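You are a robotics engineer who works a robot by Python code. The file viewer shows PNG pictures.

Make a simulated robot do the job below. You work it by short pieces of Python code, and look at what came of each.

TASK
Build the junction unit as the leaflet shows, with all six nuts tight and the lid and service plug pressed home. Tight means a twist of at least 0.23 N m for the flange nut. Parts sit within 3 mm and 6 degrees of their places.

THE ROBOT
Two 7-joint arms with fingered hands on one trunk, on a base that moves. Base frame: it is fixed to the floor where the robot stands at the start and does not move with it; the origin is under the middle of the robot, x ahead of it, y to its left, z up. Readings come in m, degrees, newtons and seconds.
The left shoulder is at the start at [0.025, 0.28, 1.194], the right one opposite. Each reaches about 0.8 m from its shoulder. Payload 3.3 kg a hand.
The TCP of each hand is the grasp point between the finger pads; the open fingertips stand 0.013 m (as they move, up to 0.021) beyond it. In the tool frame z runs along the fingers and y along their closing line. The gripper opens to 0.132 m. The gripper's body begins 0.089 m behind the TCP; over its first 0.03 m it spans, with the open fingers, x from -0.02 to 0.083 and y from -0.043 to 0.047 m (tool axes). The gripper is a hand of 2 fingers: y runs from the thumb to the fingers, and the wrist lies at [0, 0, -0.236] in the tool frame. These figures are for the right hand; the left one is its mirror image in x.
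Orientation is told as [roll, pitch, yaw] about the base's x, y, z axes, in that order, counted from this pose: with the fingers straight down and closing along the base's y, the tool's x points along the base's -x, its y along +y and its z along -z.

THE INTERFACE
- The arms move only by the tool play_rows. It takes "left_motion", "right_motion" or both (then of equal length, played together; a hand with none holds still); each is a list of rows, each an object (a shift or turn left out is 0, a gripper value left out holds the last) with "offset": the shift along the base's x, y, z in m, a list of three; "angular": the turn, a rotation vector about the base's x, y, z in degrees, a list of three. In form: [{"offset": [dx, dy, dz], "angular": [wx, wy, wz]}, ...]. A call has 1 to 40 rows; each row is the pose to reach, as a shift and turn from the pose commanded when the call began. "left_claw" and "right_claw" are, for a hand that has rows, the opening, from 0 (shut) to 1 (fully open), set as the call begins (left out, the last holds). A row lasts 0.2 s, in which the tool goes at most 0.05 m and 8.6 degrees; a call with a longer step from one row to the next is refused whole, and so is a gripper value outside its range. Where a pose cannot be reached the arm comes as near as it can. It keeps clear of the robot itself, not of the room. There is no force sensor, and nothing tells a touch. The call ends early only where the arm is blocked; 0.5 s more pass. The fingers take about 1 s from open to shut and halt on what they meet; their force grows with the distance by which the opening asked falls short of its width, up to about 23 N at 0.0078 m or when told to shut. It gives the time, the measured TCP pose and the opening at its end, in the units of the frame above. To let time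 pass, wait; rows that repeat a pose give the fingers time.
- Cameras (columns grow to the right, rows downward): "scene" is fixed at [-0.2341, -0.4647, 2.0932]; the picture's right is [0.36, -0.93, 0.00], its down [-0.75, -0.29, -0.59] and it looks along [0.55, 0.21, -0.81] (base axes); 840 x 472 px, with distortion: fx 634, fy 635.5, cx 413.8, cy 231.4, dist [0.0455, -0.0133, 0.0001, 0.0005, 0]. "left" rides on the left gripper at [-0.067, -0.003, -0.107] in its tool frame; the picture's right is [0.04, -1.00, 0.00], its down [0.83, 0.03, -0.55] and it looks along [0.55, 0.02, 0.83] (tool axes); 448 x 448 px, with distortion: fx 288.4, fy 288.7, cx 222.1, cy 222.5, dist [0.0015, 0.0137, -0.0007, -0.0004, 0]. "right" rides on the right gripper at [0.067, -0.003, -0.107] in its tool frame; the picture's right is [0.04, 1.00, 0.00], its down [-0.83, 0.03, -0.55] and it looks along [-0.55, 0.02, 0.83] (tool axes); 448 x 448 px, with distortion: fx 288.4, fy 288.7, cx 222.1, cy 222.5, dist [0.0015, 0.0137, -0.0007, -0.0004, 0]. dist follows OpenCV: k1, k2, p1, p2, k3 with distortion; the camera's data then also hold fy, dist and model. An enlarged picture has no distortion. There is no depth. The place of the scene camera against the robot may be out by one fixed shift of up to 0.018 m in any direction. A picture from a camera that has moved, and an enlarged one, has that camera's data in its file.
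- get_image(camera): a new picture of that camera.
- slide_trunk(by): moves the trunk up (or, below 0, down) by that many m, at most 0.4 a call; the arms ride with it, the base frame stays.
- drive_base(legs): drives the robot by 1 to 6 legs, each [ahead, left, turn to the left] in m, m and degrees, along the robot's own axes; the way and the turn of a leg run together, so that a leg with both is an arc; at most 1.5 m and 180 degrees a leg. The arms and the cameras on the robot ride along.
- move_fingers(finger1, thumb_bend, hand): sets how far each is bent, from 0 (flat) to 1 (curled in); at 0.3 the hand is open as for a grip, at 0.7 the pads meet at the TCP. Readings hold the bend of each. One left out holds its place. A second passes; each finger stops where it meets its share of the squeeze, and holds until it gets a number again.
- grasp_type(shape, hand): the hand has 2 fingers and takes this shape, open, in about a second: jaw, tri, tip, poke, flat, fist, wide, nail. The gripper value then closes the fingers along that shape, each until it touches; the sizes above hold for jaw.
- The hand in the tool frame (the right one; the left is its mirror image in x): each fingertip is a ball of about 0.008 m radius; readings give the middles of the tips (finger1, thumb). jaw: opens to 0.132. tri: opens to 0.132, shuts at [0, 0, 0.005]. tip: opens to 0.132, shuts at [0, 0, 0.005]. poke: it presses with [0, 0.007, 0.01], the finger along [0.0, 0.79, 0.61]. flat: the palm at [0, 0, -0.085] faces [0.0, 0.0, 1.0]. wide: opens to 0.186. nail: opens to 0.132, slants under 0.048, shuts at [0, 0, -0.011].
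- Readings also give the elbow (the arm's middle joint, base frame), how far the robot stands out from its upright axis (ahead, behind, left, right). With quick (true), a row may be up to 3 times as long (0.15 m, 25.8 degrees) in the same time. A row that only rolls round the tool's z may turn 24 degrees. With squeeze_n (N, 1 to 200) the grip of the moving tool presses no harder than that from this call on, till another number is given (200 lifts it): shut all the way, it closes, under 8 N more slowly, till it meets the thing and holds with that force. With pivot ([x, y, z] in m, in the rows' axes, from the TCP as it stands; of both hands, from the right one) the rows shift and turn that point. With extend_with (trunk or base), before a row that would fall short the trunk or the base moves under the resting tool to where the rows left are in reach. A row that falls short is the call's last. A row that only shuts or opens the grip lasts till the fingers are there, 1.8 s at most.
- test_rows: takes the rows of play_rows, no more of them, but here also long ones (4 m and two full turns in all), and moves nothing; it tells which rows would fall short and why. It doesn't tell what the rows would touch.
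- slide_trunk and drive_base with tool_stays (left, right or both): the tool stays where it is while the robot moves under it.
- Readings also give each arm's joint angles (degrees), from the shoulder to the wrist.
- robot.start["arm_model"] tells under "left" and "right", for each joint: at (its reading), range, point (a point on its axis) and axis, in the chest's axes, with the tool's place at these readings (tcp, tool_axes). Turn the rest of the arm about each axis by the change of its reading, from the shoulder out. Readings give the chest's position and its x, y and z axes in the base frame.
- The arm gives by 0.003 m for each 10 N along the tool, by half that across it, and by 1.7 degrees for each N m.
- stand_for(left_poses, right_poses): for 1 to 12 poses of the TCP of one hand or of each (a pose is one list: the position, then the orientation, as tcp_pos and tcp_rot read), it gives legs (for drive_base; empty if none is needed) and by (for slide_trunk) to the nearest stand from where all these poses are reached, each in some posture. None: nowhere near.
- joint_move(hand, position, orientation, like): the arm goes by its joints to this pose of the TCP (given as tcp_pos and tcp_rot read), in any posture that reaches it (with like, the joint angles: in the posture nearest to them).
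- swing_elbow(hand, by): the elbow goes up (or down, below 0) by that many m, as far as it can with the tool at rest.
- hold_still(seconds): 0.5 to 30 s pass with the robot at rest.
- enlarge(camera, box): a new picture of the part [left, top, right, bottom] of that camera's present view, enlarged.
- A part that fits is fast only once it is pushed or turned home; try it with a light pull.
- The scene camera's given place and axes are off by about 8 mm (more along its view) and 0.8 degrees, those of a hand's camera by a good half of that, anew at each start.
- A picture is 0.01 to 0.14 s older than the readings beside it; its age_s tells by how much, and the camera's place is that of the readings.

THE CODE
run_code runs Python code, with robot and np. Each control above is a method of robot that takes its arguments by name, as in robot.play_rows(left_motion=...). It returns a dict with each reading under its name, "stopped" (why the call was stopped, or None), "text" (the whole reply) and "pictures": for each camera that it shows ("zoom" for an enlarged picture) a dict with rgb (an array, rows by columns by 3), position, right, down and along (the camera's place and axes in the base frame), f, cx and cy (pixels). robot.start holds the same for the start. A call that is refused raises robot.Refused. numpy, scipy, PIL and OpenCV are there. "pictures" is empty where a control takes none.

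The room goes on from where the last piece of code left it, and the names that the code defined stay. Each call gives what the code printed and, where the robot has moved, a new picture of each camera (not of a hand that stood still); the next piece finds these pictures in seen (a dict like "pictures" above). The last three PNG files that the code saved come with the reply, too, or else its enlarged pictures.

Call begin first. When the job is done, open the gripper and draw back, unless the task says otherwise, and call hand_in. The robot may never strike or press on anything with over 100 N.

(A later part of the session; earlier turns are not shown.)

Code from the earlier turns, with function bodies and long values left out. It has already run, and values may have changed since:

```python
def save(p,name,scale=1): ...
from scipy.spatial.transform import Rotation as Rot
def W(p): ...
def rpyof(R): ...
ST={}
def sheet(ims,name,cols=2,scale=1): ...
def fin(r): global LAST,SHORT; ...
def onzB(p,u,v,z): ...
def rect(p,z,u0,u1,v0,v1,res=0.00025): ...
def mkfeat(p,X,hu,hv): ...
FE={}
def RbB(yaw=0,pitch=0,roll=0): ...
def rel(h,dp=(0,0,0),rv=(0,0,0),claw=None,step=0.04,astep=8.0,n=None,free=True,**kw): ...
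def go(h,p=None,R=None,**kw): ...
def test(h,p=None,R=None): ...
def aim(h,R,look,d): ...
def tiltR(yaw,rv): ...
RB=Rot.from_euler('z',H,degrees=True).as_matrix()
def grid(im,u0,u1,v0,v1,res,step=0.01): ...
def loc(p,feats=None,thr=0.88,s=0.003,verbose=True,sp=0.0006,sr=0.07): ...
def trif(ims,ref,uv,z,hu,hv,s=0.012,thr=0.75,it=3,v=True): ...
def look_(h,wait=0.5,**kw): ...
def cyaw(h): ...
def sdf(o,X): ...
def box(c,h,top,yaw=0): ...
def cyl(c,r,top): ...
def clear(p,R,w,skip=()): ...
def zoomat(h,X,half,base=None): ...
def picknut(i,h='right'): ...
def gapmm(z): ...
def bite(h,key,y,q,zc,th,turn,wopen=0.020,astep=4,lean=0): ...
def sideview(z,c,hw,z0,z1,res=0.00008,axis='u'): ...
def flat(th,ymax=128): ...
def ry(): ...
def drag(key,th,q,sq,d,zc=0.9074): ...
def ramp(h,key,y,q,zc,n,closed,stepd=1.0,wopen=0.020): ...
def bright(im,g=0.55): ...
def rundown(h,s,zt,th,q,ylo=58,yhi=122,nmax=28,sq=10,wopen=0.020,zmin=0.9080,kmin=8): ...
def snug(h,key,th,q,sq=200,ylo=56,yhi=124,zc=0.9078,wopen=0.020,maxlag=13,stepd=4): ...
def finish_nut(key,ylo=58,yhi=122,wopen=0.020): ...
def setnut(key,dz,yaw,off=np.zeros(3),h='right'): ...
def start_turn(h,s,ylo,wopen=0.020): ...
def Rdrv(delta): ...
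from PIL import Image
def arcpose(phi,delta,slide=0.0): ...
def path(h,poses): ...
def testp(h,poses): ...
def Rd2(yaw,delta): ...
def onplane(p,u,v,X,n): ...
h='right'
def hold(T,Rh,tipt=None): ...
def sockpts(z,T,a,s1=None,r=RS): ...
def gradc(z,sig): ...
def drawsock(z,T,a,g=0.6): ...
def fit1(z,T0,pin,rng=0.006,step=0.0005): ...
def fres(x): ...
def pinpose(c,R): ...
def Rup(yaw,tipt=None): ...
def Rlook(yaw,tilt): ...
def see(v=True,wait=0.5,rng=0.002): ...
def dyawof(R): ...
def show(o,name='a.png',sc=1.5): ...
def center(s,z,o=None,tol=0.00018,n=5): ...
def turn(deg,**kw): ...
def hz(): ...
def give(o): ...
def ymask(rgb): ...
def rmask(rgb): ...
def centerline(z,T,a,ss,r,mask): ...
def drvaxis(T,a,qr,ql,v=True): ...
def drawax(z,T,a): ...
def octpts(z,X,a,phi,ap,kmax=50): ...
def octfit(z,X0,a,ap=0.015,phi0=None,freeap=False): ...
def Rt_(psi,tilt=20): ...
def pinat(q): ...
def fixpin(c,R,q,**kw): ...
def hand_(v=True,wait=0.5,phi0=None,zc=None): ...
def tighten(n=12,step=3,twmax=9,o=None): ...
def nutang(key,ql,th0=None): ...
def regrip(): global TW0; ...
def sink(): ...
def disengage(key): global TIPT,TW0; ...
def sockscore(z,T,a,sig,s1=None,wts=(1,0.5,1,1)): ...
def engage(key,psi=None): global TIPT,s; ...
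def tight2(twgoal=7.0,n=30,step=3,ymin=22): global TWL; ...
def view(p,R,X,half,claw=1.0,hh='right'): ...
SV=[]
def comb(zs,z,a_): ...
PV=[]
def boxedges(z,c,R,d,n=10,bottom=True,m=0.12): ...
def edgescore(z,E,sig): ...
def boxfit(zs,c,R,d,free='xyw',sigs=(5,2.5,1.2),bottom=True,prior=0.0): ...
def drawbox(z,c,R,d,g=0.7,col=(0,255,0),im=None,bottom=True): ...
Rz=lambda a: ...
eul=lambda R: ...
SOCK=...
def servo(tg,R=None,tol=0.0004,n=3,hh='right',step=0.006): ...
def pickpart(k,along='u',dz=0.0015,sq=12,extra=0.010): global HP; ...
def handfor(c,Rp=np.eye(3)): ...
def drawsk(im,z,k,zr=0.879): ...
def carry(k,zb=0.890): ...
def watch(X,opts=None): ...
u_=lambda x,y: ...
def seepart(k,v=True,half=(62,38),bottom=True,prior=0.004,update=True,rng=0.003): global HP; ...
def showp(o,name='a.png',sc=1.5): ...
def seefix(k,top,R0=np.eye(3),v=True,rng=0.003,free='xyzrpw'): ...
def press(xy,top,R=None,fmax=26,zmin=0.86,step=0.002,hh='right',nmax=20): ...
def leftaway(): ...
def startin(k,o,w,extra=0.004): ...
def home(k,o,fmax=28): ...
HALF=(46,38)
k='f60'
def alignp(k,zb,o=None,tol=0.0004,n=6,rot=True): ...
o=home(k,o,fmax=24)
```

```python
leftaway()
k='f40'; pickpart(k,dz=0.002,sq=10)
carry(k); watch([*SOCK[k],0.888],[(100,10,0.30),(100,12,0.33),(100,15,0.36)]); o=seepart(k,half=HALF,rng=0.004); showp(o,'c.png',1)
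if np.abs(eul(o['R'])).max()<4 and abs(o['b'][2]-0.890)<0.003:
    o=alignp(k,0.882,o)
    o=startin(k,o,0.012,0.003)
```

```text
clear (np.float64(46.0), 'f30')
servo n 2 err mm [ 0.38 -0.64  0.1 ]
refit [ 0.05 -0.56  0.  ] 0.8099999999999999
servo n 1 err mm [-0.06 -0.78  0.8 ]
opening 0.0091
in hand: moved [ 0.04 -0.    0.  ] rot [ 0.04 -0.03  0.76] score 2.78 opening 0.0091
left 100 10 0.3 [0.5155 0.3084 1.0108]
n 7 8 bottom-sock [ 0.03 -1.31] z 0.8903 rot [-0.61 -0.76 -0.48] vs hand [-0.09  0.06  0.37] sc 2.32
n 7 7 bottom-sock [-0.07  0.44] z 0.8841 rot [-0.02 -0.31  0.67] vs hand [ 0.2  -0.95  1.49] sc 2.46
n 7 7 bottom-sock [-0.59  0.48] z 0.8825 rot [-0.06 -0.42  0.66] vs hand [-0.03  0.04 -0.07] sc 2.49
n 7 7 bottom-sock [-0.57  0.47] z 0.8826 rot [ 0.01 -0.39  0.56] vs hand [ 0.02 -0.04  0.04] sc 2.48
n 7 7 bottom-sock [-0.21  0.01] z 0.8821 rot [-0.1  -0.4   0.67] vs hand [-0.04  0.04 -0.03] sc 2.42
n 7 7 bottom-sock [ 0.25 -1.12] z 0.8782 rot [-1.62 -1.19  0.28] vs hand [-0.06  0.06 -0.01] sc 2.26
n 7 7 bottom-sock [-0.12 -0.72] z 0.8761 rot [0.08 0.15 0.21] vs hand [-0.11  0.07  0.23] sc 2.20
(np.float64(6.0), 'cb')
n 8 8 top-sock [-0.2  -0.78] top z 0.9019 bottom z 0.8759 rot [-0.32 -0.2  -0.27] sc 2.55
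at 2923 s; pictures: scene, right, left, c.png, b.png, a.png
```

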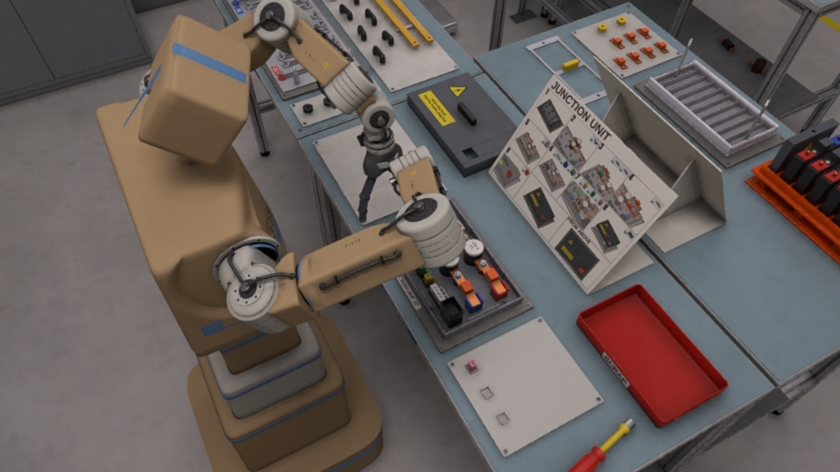

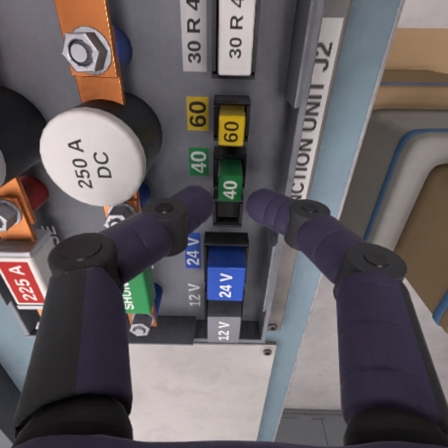

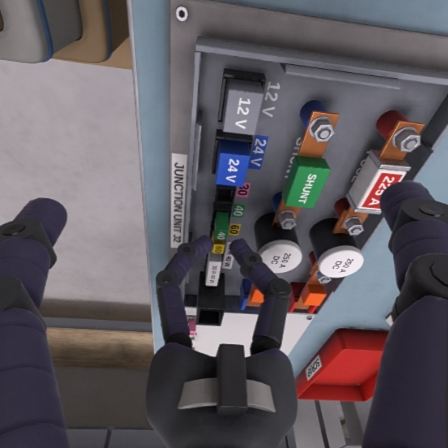

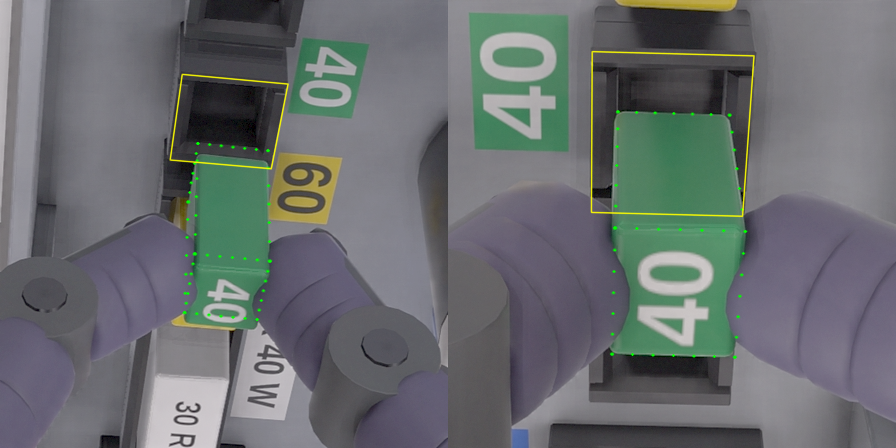

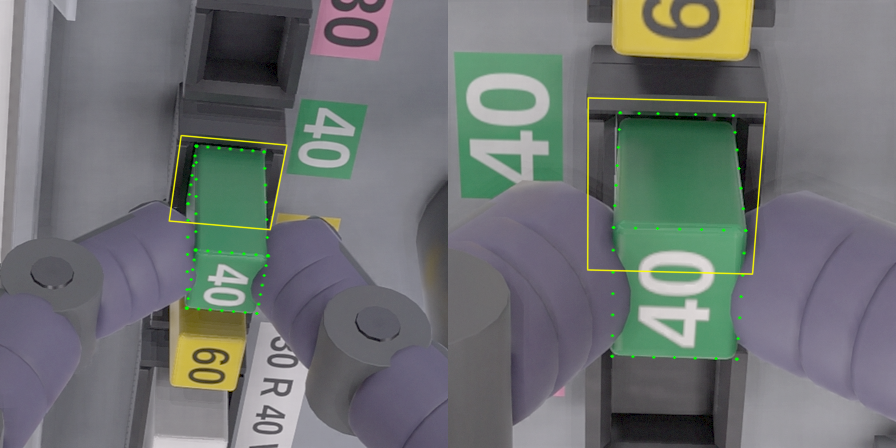

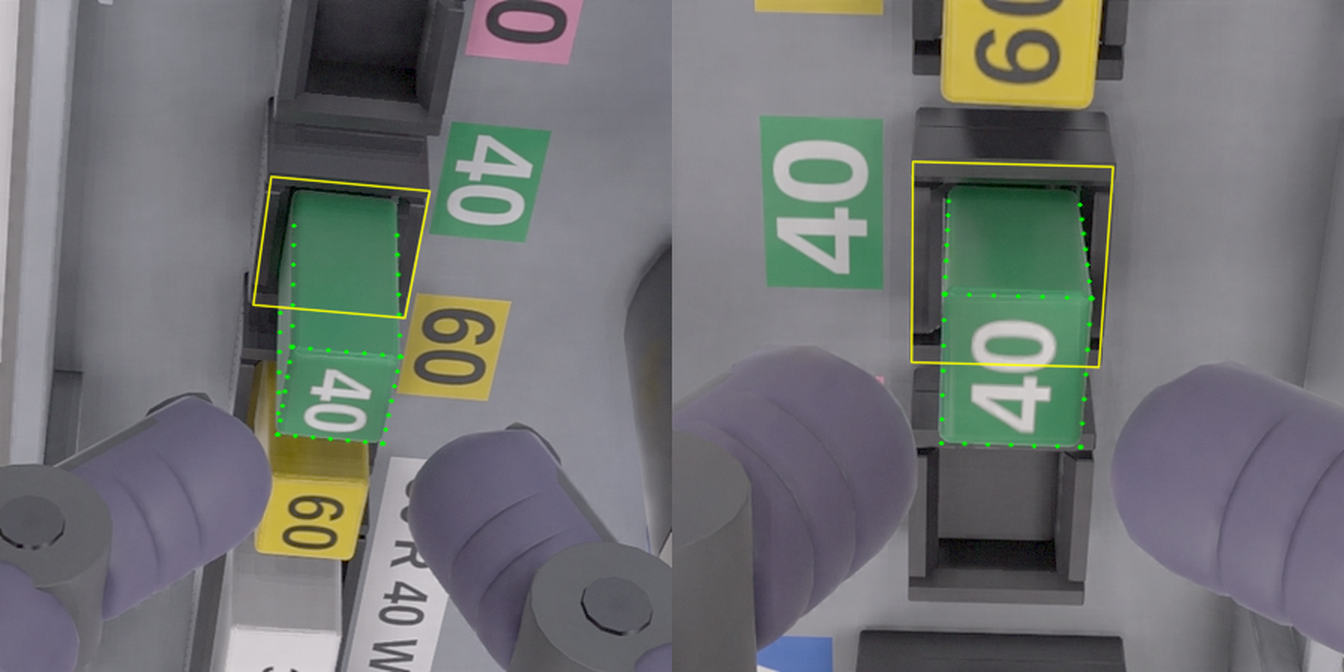

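```python
SOCK['f40']=[0.5335,0.1881]; SOCK['f30']=[0.5335,0.2162]
o=home(k,o,fmax=24); os_=Image.open('a.png').copy(); os_.save('d.png')
leftaway()
k='f30'; pickpart(k,dz=0.002,sq=10)
carry(k); watch([*SOCK[k],0.888],[(100,10,0.30),(100,12,0.33),(100,15,0.36)]); o=seepart(k,half=HALF,rng=0.004); o=seepart(k,half=HALF,rng=0.003); showp(o,'c.png',1.5)
```

```text
servo n 7 err mm [-0.47 -0.23 -0.24]
(z 903.9 F 2 xy -0.1 -0.7 op 0.0) (z 902.9 F 6 xy 0.1 0.2 op 0.0) (z 901.8 F 9 xy -0.3 0.5 op 0.0) (z 900.5 F 11 xy 0.6 0.5 op 0.0) (z 898.5 F 11 xy 0.7 0.8 op 0.0) (z 896.8 F 12 xy 0.4 0.6 op 0.0) (z 896.6 F 18 xy 0.4 0.8 op 0.0) (z 896.4 F 24 xy 0.3 0.7 op 0.0) 
n 8 9 top-sock [-0.02  0.69] top z 0.8956 bottom z 0.8696 rot [-2.14 -0.59 -1.78] sc 2.78
clear (np.float64(70.5), 'wnear')
servo n 1 err mm [ 0.28 -0.1  -0.58]
refit [-0.07 -0.67  0.  ] 0.52
servo n 0 err mm [-0.09  0.08  0.15]
opening 0.0096
in hand: moved [ 0.57 -0.7   0.  ] rot [-0.22  0.39 -0.57] score 1.95 opening 0.0096
left 100 10 0.3 [0.5154 0.336  1.0108]
n 7 7 bottom-sock [ 0.19 -2.95] z 0.8908 rot [-0.1  -0.32  1.67] vs hand [-0.15 -0.11  0.18] sc 2.61
n 7 7 bottom-sock [ 0.21 -2.84] z 0.8908 rot [-0.02 -0.47  1.87] vs hand [-0.04 -0.04  0.01] sc 2.62
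at 2956 s; pictures: scene, right, left, d.png, a.png, c.png
```

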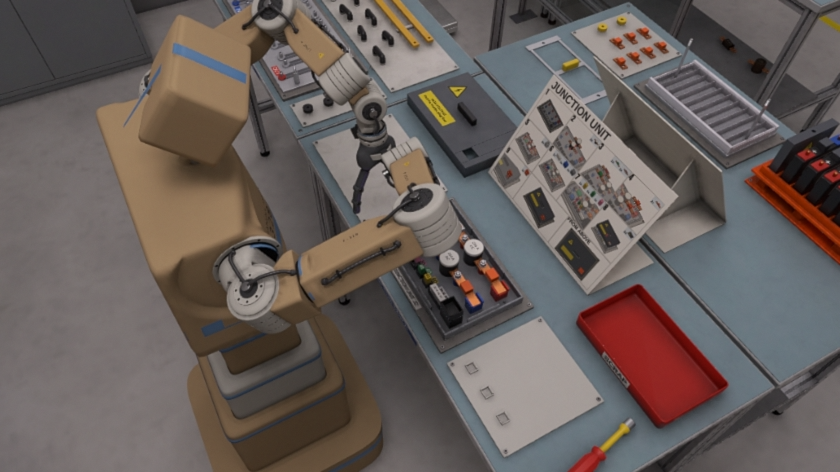

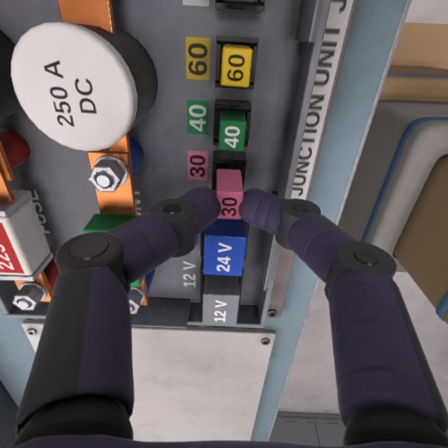

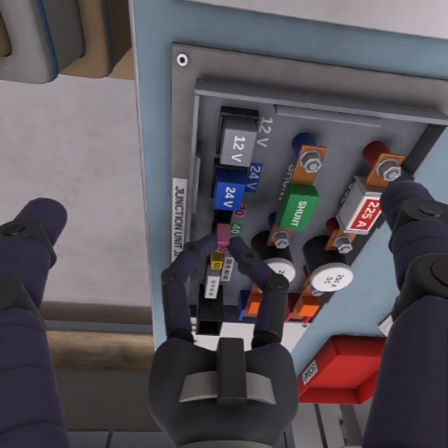

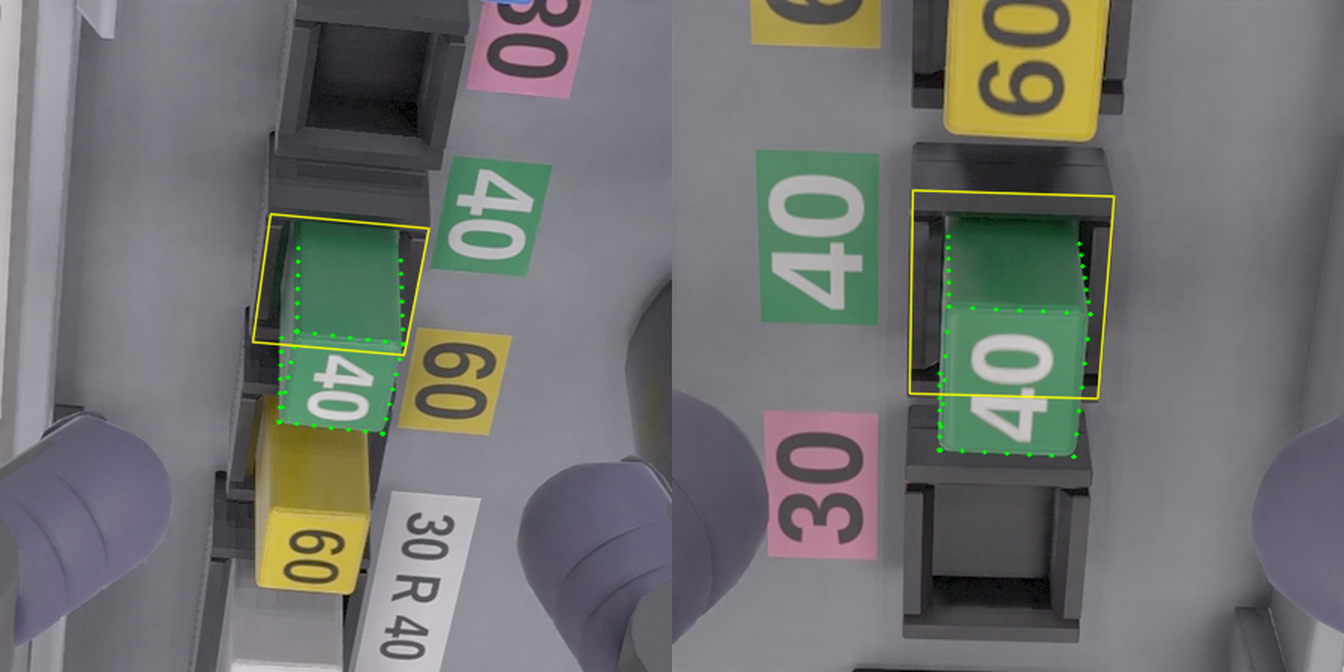

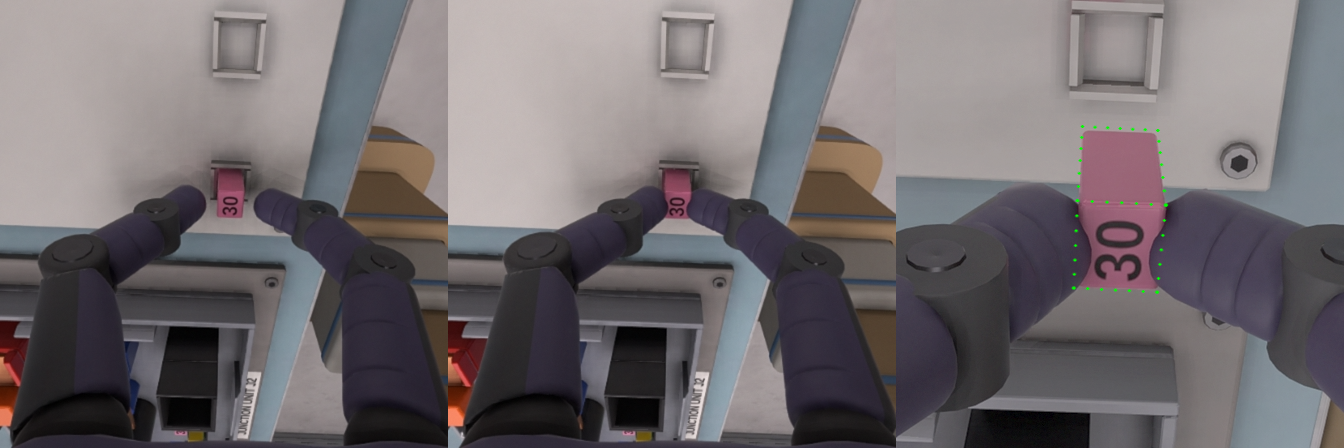

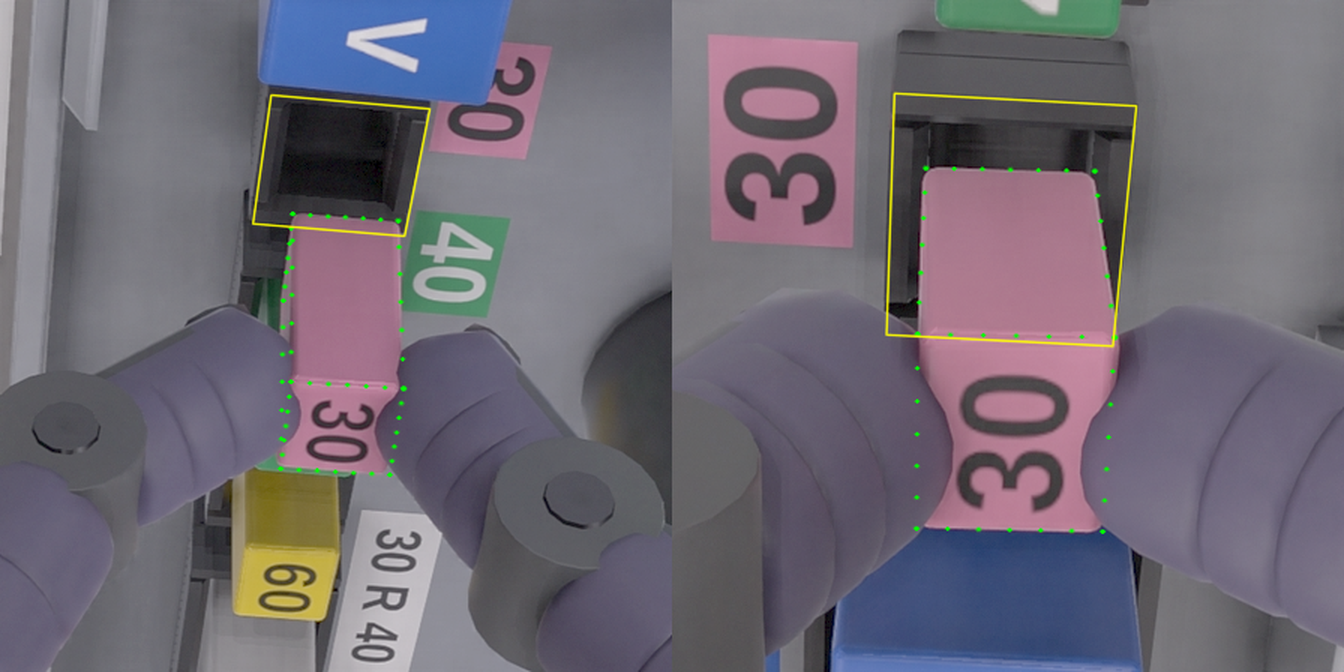

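```python
o=alignp(k,0.882,o)
o=startin(k,o,0.012,0.003)
if o and abs(o['c'][2]-0.902)<0.0025 and np.abs(o['c'][:2]-SOCK[k]).max()<0.002:
    o['c'][2]=0.902; o=home(k,o,fmax=24)
```

```text
n 6 6 bottom-sock [-0.81  1.41] z 0.8823 rot [-0.17 -0.35  1.04] vs hand [-0.06  0.15 -0.09] sc 2.85
n 6 6 bottom-sock [-0.75  0.43] z 0.8816 rot [-0.12 -0.29  0.3 ] vs hand [-0.04 -0.03  0.05] sc 2.86
n 6 6 bottom-sock [0.14 1.21] z 0.8822 rot [-0.07 -0.28  0.24] vs hand [ 0.04 -0.05  0.07] sc 2.82
n 6 6 bottom-sock [-0.01  0.2 ] z 0.8817 rot [-0.11 -0.09  0.24] vs hand [ 0.01  0.03 -0.02] sc 2.81
n 6 6 bottom-sock [-0.06 -0.29] z 0.8778 rot [-0.91 -0.57  0.17] vs hand [-0.19  0.06 -0.07] sc 2.55
n 5 6 bottom-sock [-0.03 -0.43] z 0.8758 rot [-1.06 -0.02 -0.13] vs hand [-0.37 -0.05  0.58] sc 2.57
(np.float64(9.5), 'tab1')
n 7 7 top-sock [-0.13  0.5 ] top z 0.9018 bottom z 0.8758 rot [-2.02 -0.   -0.54] sc 3.01
servo n 7 err mm [-0.05  0.16  0.49]
(z 903.6 F -1 xy 0.1 -1.0 op 0.1) (z 902.9 F 3 xy 0.3 -0.8 op 0.1) (z 901.9 F 6 xy -0.0 -0.6 op 0.1) (z 901.2 F 11 xy -0.1 -0.4 op 0.1) (z 900.2 F 14 xy -0.2 -0.3 op 0.1) (z 897.2 F 11 xy -0.1 -0.5 op 0.1) (z 896.7 F 16 xy 0.2 -0.6 op 0.1) (z 896.4 F 21 xy 0.1 -0.6 op 0.1) (z 896.2 F 27 xy 0.2 -0.6 op 0.1) 
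n 7 8 top-sock [-0.14  0.27] top z 0.8956 bottom z 0.8696 rot [-0.18 -0.53 -1.93] sc 3.31
at 2977 s; pictures: scene, right, b.png, a.png
```

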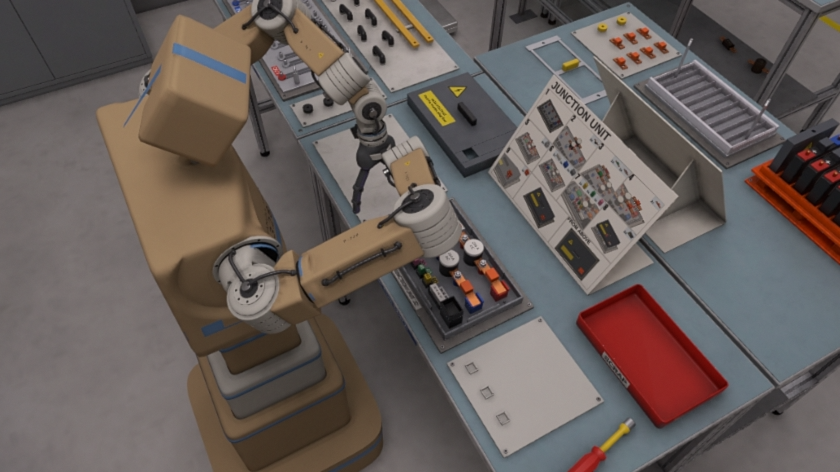

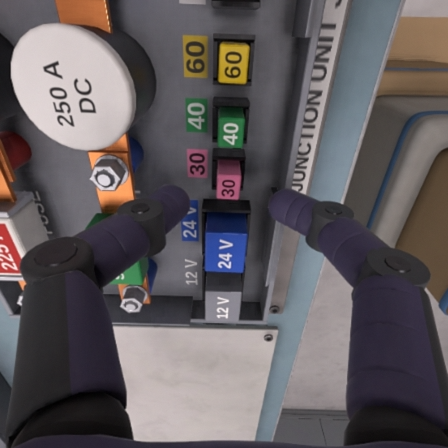

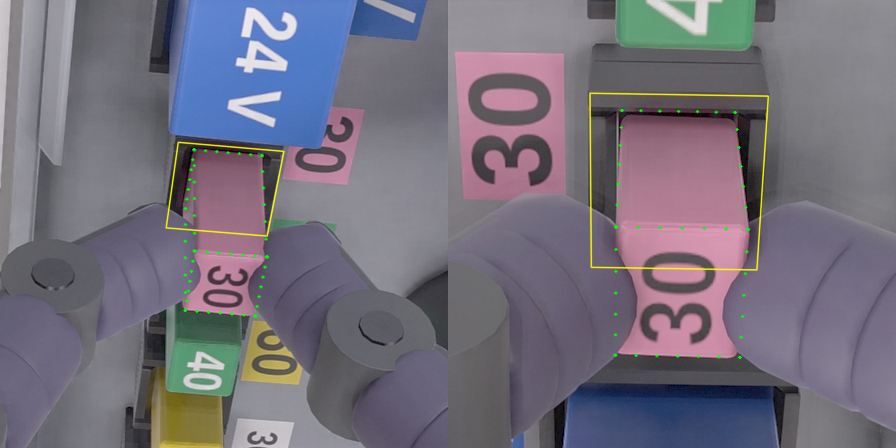

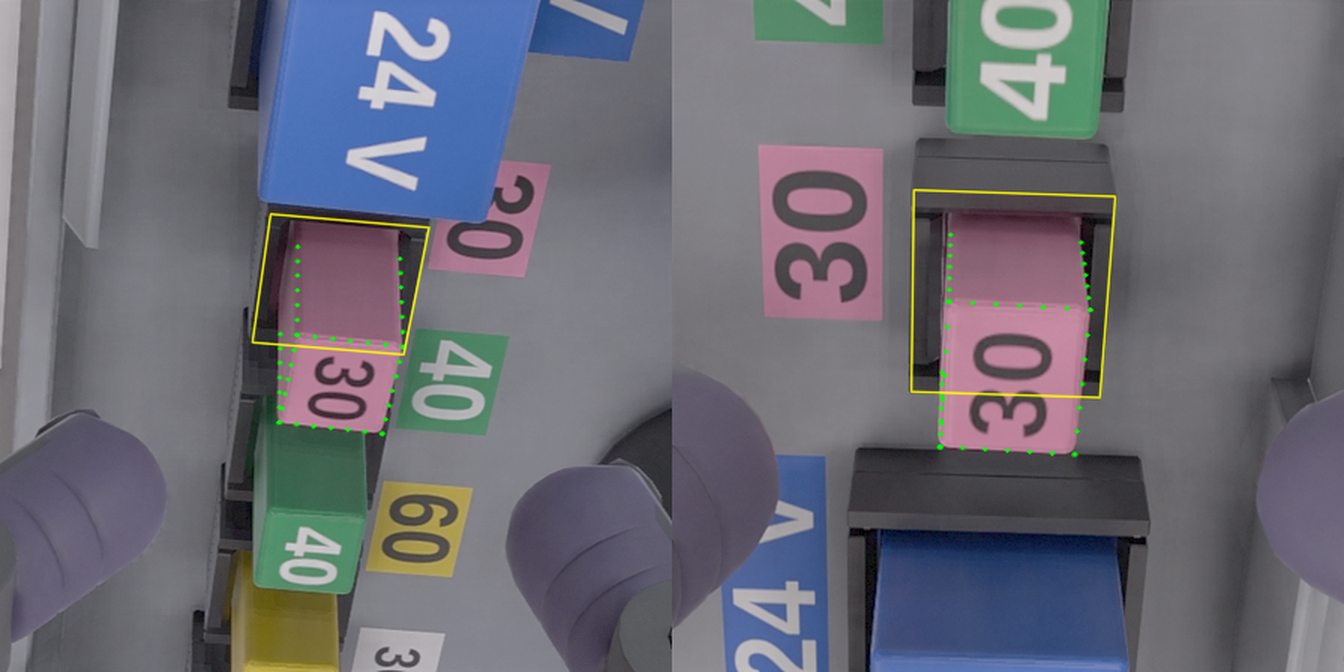

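```python
for n,f in FE.items(): print(n,f['X'],f['hu'],f['hv'])
leftaway(); rel(h,[0,0,0.06])
Rr=Rd2(0,60); go(h,[0.56,0.18,1.02],Rr,claw=1.0)
BV=[]
for X in [[0.55,0.07,0.885],[0.65,0.07,0.885],[0.65,0.18,0.885],[0.65,0.29,0.885],[0.55,0.29,0.885],[0.55,0.18,0.885]]:
    p=aim(h,Rr,X,0.26); t=test(h,p,Rr)
    if t.startswith('every'): BV.append(view(p,Rr,X,85))
    else: print(t[:80])
sheet([bright(z['rgb'],0.6) for q,z in BV],'b.png',3)
a_=(0.47,0.72,0.0,0.36,0.00025)
save(grid(bright(rect(BV[2][0],0.895,*a_),0.7),*a_,step=0.02),'a.png')
```

```text
FU [0.6586 0.264  0.865 ] 0.006 0.01
SE [0.6586 0.2464 0.865 ] 0.006 0.01
C1 [0.6586 0.1818 0.865 ] 0.006 0.011
C2 [0.6586 0.159  0.865 ] 0.006 0.011
SH [0.5934 0.2666 0.865 ] 0.006 0.012
NT [0.5933 0.2437 0.865 ] 0.006 0.012
C3 [0.5934 0.1818 0.865 ] 0.006 0.011
C4 [0.5933 0.159  0.865 ] 0.006 0.011
V12 [0.5584 0.3051 0.865 ] 0.006 0.015
V24 [0.5583 0.2586 0.865 ] 0.006 0.017
f30 [0.553  0.2162 0.865 ] 0.006 0.011
f40 [0.5531 0.1878 0.865 ] 0.006 0.011
f60 [0.5531 0.1603 0.865 ] 0.006 0.011
R30 [0.553  0.1267 0.865 ] 0.006 0.013
W40 [0.5531 0.1019 0.865 ] 0.006 0.013
cr [0.6588 0.1696 0.9144] 0.01 0.013
shl [0.594  0.2551 0.91  ] 0.006 0.016
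cb [0.5946 0.1701 0.9143] 0.01 0.013
ful [0.6597 0.2549 0.9034] 0.008 0.018
s_fl [ 0.7091 -0.0327  0.8569] 0.006 0.006
p24 [0.5336 0.2585 0.898 ] 0.007 0.012
p12 [0.5338 0.3056 0.8972] 0.007 0.012
loc 6 maxerr 0.15 tcp [0.5621 0.0718 1.018 ] [   0.07   30.27 -179.95] vs cmd mm [ 0.7 -0.3  0.8]
loc 4 maxerr 0.13 tcp [0.6626 0.073  1.0173] [   0.07   30.21 -179.89] vs cmd mm [1.2 0.8 0.1]
loc 9 maxerr 0.49 tcp [0.6611 0.1795 1.0183] [   0.06   30.17 -179.9 ] vs cmd mm [-0.3 -2.5  1. ]
loc 8 maxerr 0.86 tcp [0.6578 0.2915 1.0173] [   0.22   30.19 -179.94] vs cmd mm [-3.4 -0.7  0. ]
loc 11 maxerr 0.86 tcp [0.5618 0.2916 1.017 ] [   0.19   30.2  -179.89] vs cmd mm [ 0.4 -0.6 -0.2]
loc 11 maxerr 0.17 tcp [0.5624 0.1809 1.0181] [   0.08   30.12 -179.93] vs cmd mm [ 0.9 -1.3  0.9]
at 2994 s; pictures: scene, right, left, b.png, a.png
```

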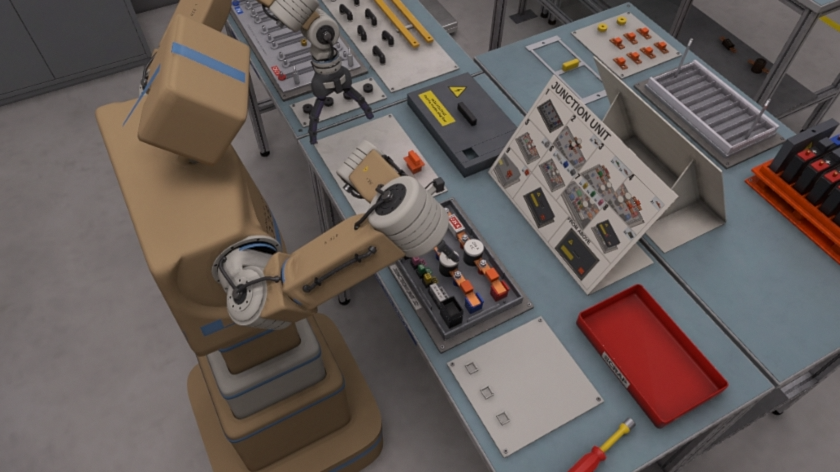

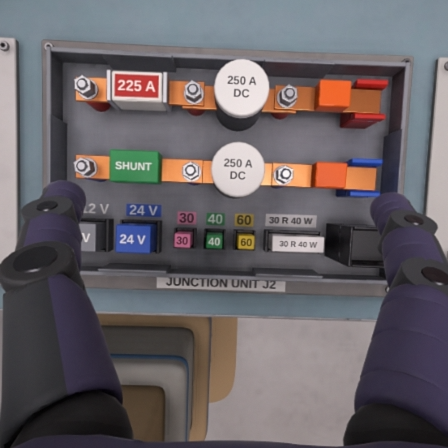

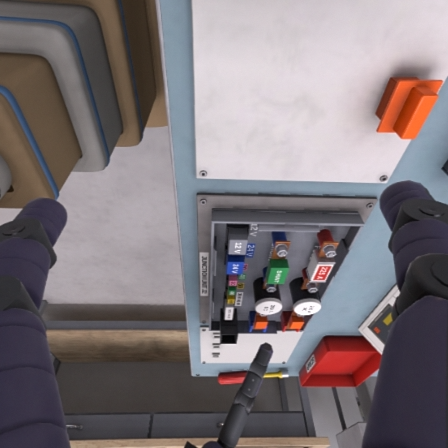

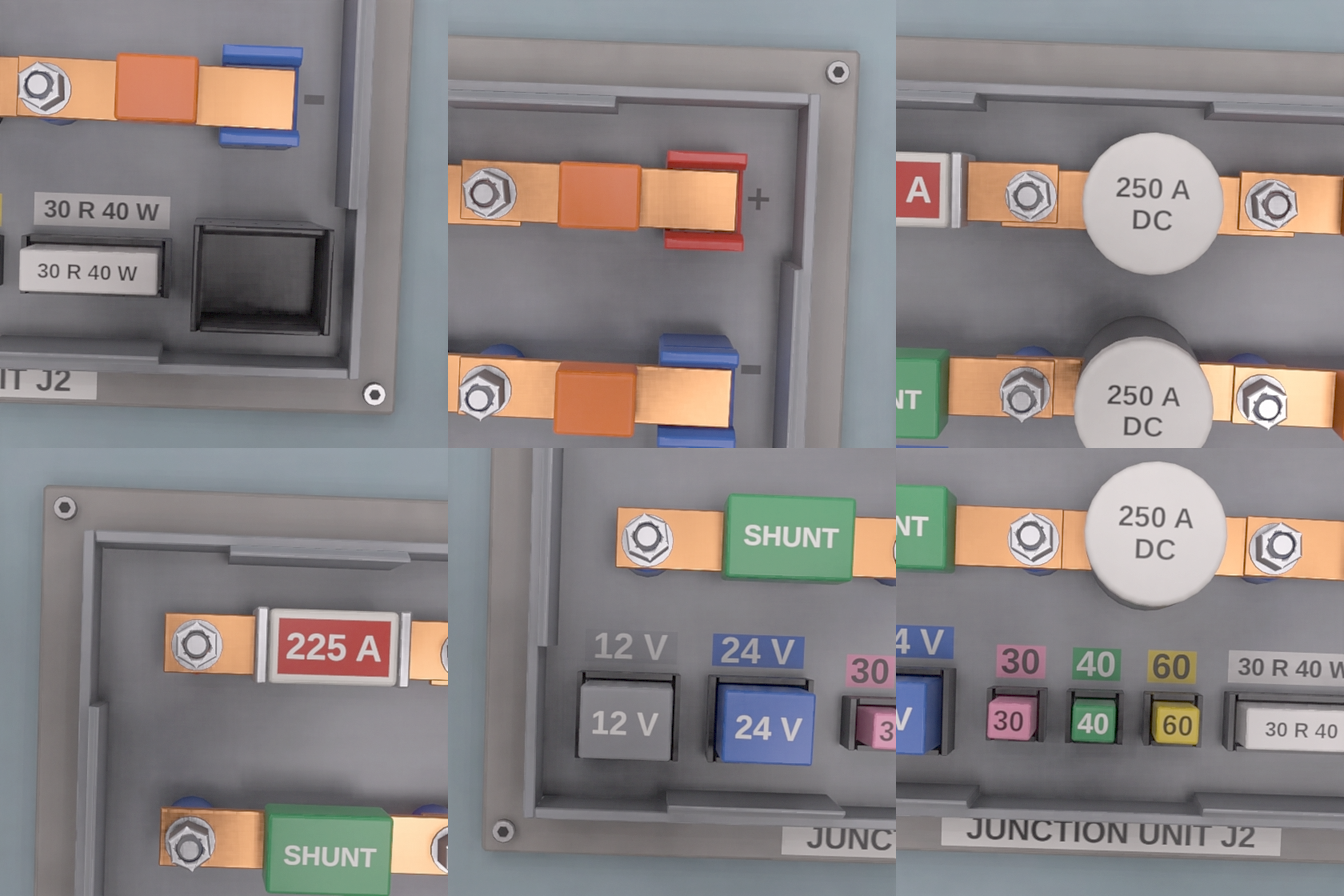

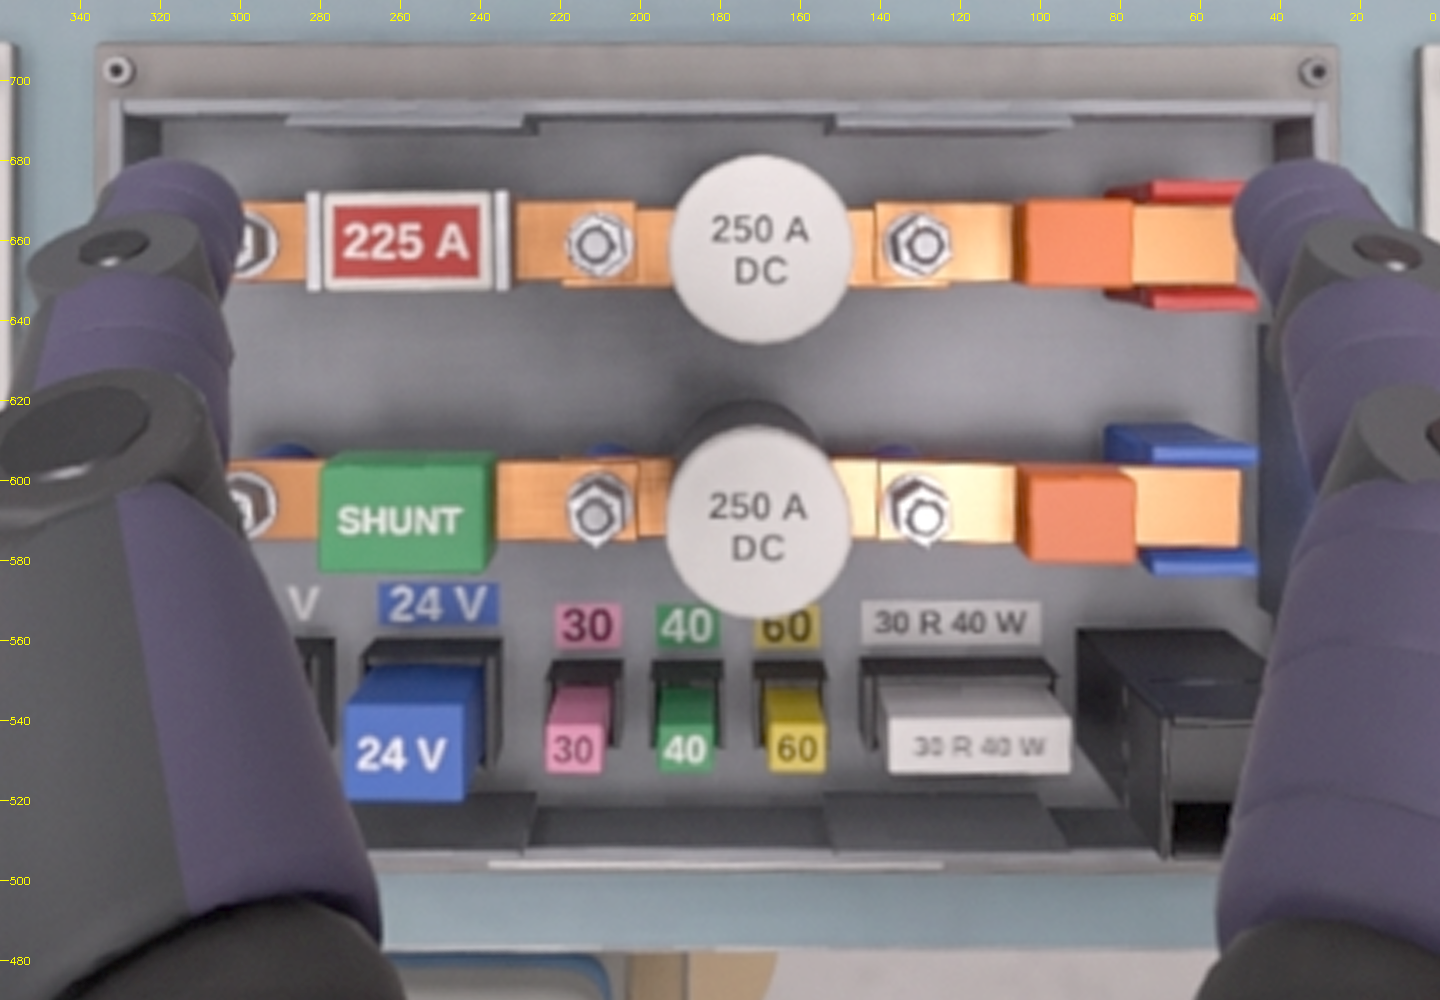

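```python
FE.pop('p24');FE.pop('p12')
for q,z in BV:
    loc(q,verbose=False); z['C'],z['Rc']=q['C'],q['Rc']
ALL=[q for q,z in BV]+[q for q,z in SV]+[q for q,z in PV]
for n,(i,uv) in {'b_nr':(0,(374,394)),'b_fr':(1,(390,71)),'b_fl':(3,(64,59)),'b_nl':(4,(55,383))}.items():
    Y=trif(ALL,BV[i][1],uv,0.861,0.005,0.005,s=0.004,thr=0.8); FE[n]=mkfeat(BV[i][1],onzB(BV[i][1],*uv,Y[2]),0.0055,0.0055)
for i,uv in [(0,(359,378)),(1,(371,94)),(3,(84,82)),(4,(75,367))]:
    print('rim',onzB(BV[i][1],*uv,0.885),onzB(BV[i][1],*uv,0.887))
a_=(0.48,0.56,0.01,0.10,0.00012)
sheet([grid(bright(rect(BV[0][1],z_,*a_),0.5),*a_,step=0.005) for z_ in (0.917,0.885)],'a.png',2)
```

```text
[0.4861 0.0104 0.8611] [0.12, 0.08, 0.11, 0.26, 0.35, 0.41]
[0.7079 0.0099 0.8609] [0.05, 0.05, 0.05]
[0.7079 0.3505 0.8619] [0.07, 0.07, 0.02, 0.01]
[0.4872 0.3509 0.8617] [0.02, 0.02, 0.07, 0.06]
rim [0.4981 0.0214 0.885 ] [0.4986 0.0219 0.887 ]
rim [0.6962 0.0218 0.885 ] [0.6959 0.0222 0.887 ]
rim [0.6965 0.3392 0.885 ] [0.6962 0.3389 0.887 ]
rim [0.4992 0.3397 0.885 ] [0.4997 0.3394 0.887 ]
at 2994 s; pictures: a.png
```

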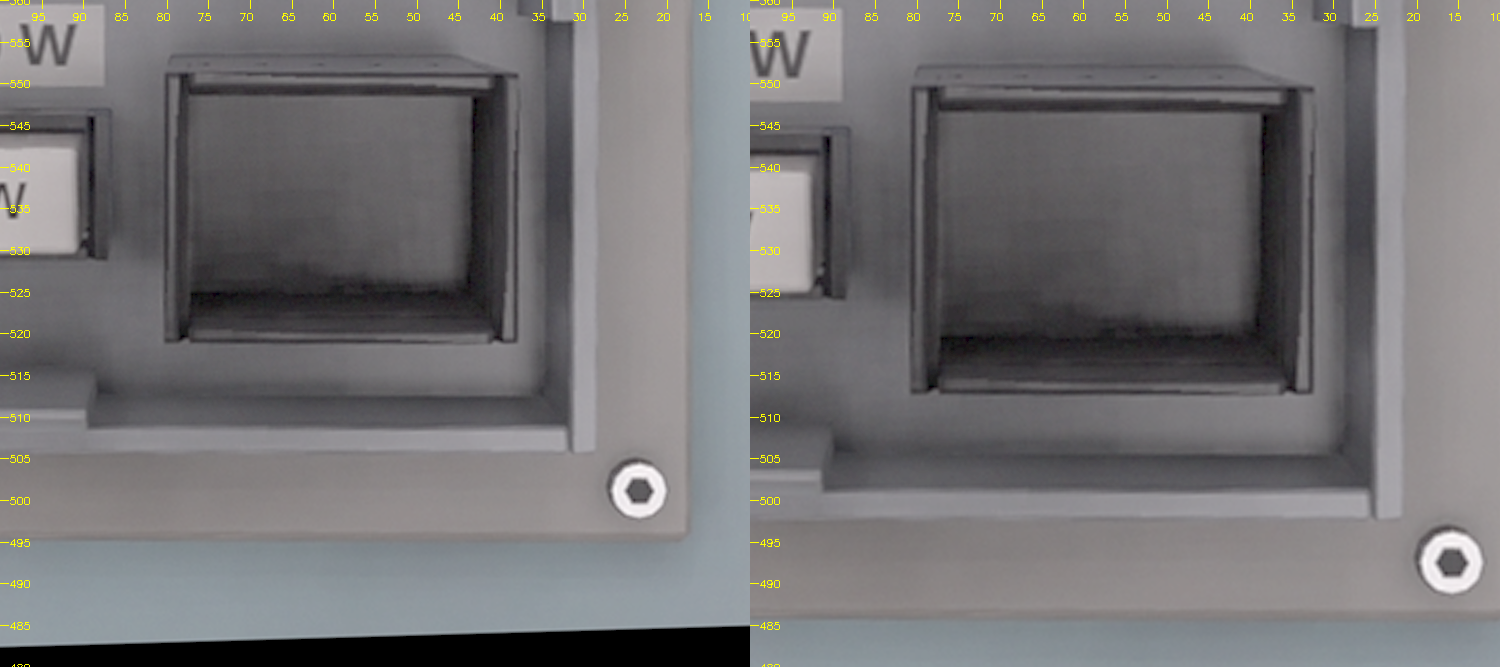

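```python
BOXC=np.array([0.5973,0.1805]); PSOCK=np.array([0.5352,0.0590])
go(h,[0.50,0.05,1.08],RbB(110),claw=1.0)
print({k_:v_ for k_,v_ in ST.items() if k_ not in('text',)})
def Wpose(p,R):
    return [*[float(x) for x in W(p)],*[float(x) for x in rpyof(RB@R)]]
for R in [RbB(90),RbB(-90),Rot.from_euler('y',-15,degrees=True).as_matrix()@RbB(90)]:
    print(robot.stand_for(left_poses=[Wpose([0.87,0.535,0.905],R),Wpose([0.87,0.535,0.98],R)])['text'][:300])
```

```text
{'stopped': None, 't': 2996.0, 'left_tcp_pos': [0.718, 0.0631, 1.0601], 'left_tcp_rot': [0.0, 11.8, 54.0], 'left_opening': 0.1316, 'left_shape': 'jaw', 'left_bend': [0.3, 0.3], 'left_fingertips': [[0.0002, 0.0741, 0.0046], [-0.0001, -0.0747, 0.0053]], 'left_joint angles': [132.7, 30.3, -107.4, 114.0, -65.4, 33.5, 4.2], 'left_elbow': [0.788, 0.3315, 1.3636], 'right_tcp_pos': [0.4085, -0.2908, 1.081], 'right_tcp_rot': [-0.3, -0.3, 69.1], 'right_opening': 0.1319, 'right_shape': 'jaw', 'right_bend': [0.3, 0.3], 'right_fingertips': [[0.0, 0.0743, 0.0053], [-0.0001, -0.0751, 0.0048]], 'right_joint angles': [147.5, 38.8, -126.3, 111.3, -78.0, 39.2, -47.0], 'right_elbow': [0.1895, -0.2731, 1.3862], 'trunk travel left (down, up)': [-0.477, 0.284], 'robot x, y, heading': [0.3518, 0.1739, -40.7], 'stands out': [0.437, 0.306, 0.468, 0.518], 'chest position': [0.3563, 0.1681, 1.195], 'chest axes': [[0.7549, -0.6552, -0.0287], [0.6554, 0.7552, 0.0006], [0.0213, -0.0193, 0.9996]], "left joints allow a turn about the tool's z of": [180.0, -170.0], 'right hand out of reach, approached as far as the arm can': "row 1 (row 1: the arm would meet the robot's body; short by 0.019 m and 6.0 degrees)", "right joints allow a turn about the tool's z of": [220.0, -130.0]}
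legs: [[0.15, 0.0, 0.0], [0.0, 0.0, -30.0]]
by: 0.0
legs: [[0.15, 0.0, 0.0], [0.0, 0.0, -30.0]]
by: 0.0
legs: [[0.15, 0.0, 0.0], [0.0, 0.0, -15.0]]
by: 0.0
at 2996 s; pictures: scene, right
```

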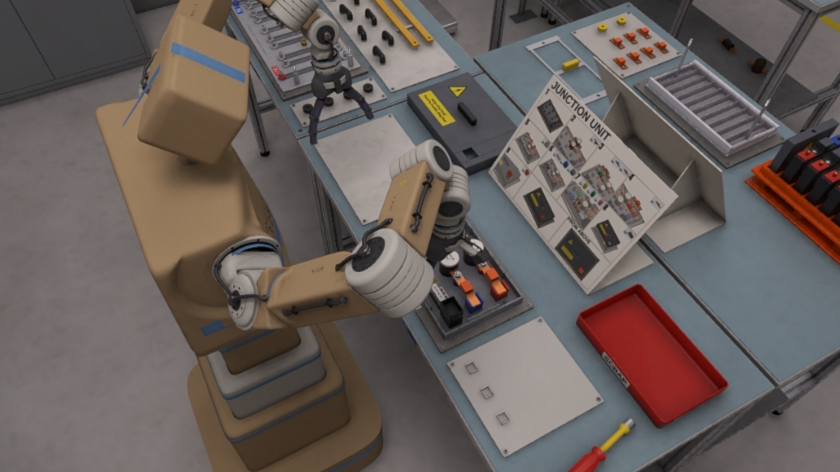

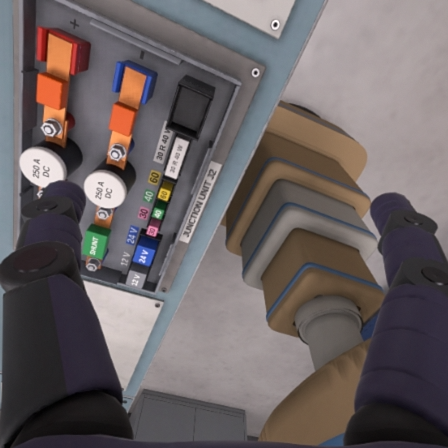

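```python
def Rl2(yaw,delta):  # left hand, camera on top, pointing delta below the horizontal toward 'yaw'
    return Rz(yaw)@tiltR(0,[0,-(90-delta),0])
for R,p in [(Rl2(0,35),[0.72,0.54,1.08]),(Rl2(0,45),[0.75,0.54,1.08]),(tiltR(180,[0,-10,0]),[0.70,0.54,1.08]),(tiltR(180,[0,-20,0]),[0.70,0.54,1.08])]:
    print((R@np.array([0.55,0.02,0.83])).round(2),test('left',p,R)[:120])
```

```text
[ 0.36  0.02 -0.93] every row is in reach
[ 0.2   0.02 -0.98] every row is in reach
[ 0.69 -0.02 -0.72] every row is in reach
[ 0.8  -0.02 -0.59] every row is in reach
at 2996 s; pictures: scene
```

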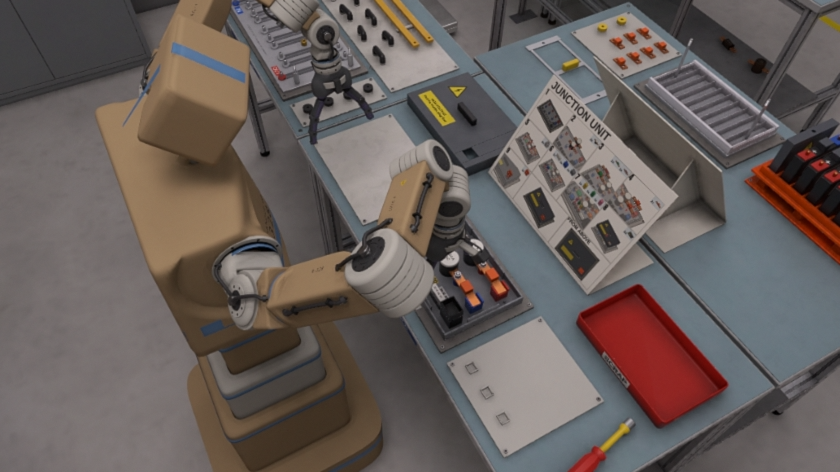

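```python
LV=[]
for R,p in [(tiltR(180,[0,-10,0]),[0.70,0.54,1.08]),(Rl2(0,40),[0.80,0.60,1.10]),(Rl2(0,40),[0.82,0.48,1.10]),(Rl2(0,60),[0.69,0.49,1.02])]:
    t=test('left',p,R); print(t[:100])
    if t.startswith('every'):
        go('left',p,R); LV.append(look_('left'))
sheet(LV,'a.png',2,1.5)
```

```text
every row is in reach
loc 0  tcp [0.7008 0.5402 1.0815] [  0.08   9.97 179.79] vs cmd mm [0.8 0.1 1.6]
left hand would fall short: row 2, 3, 4, 5, 6, 7, 8, 9, 10, 11, 12, 13, 14, 15, 16, 17 (row 2: joint
left hand would fall short: row 2, 3, 4, 5, 6, 7, 8, 9, 10, 11, 12, 13, 14, 15, 16, 17, 18, 19, 20, 
every row is in reach
loc 0  tcp [0.6905 0.4906 1.0206] [  0.31 -29.82   0.16] vs cmd mm [0.2 0.5 0.5]
at 3006 s; pictures: scene, left, a.png
```

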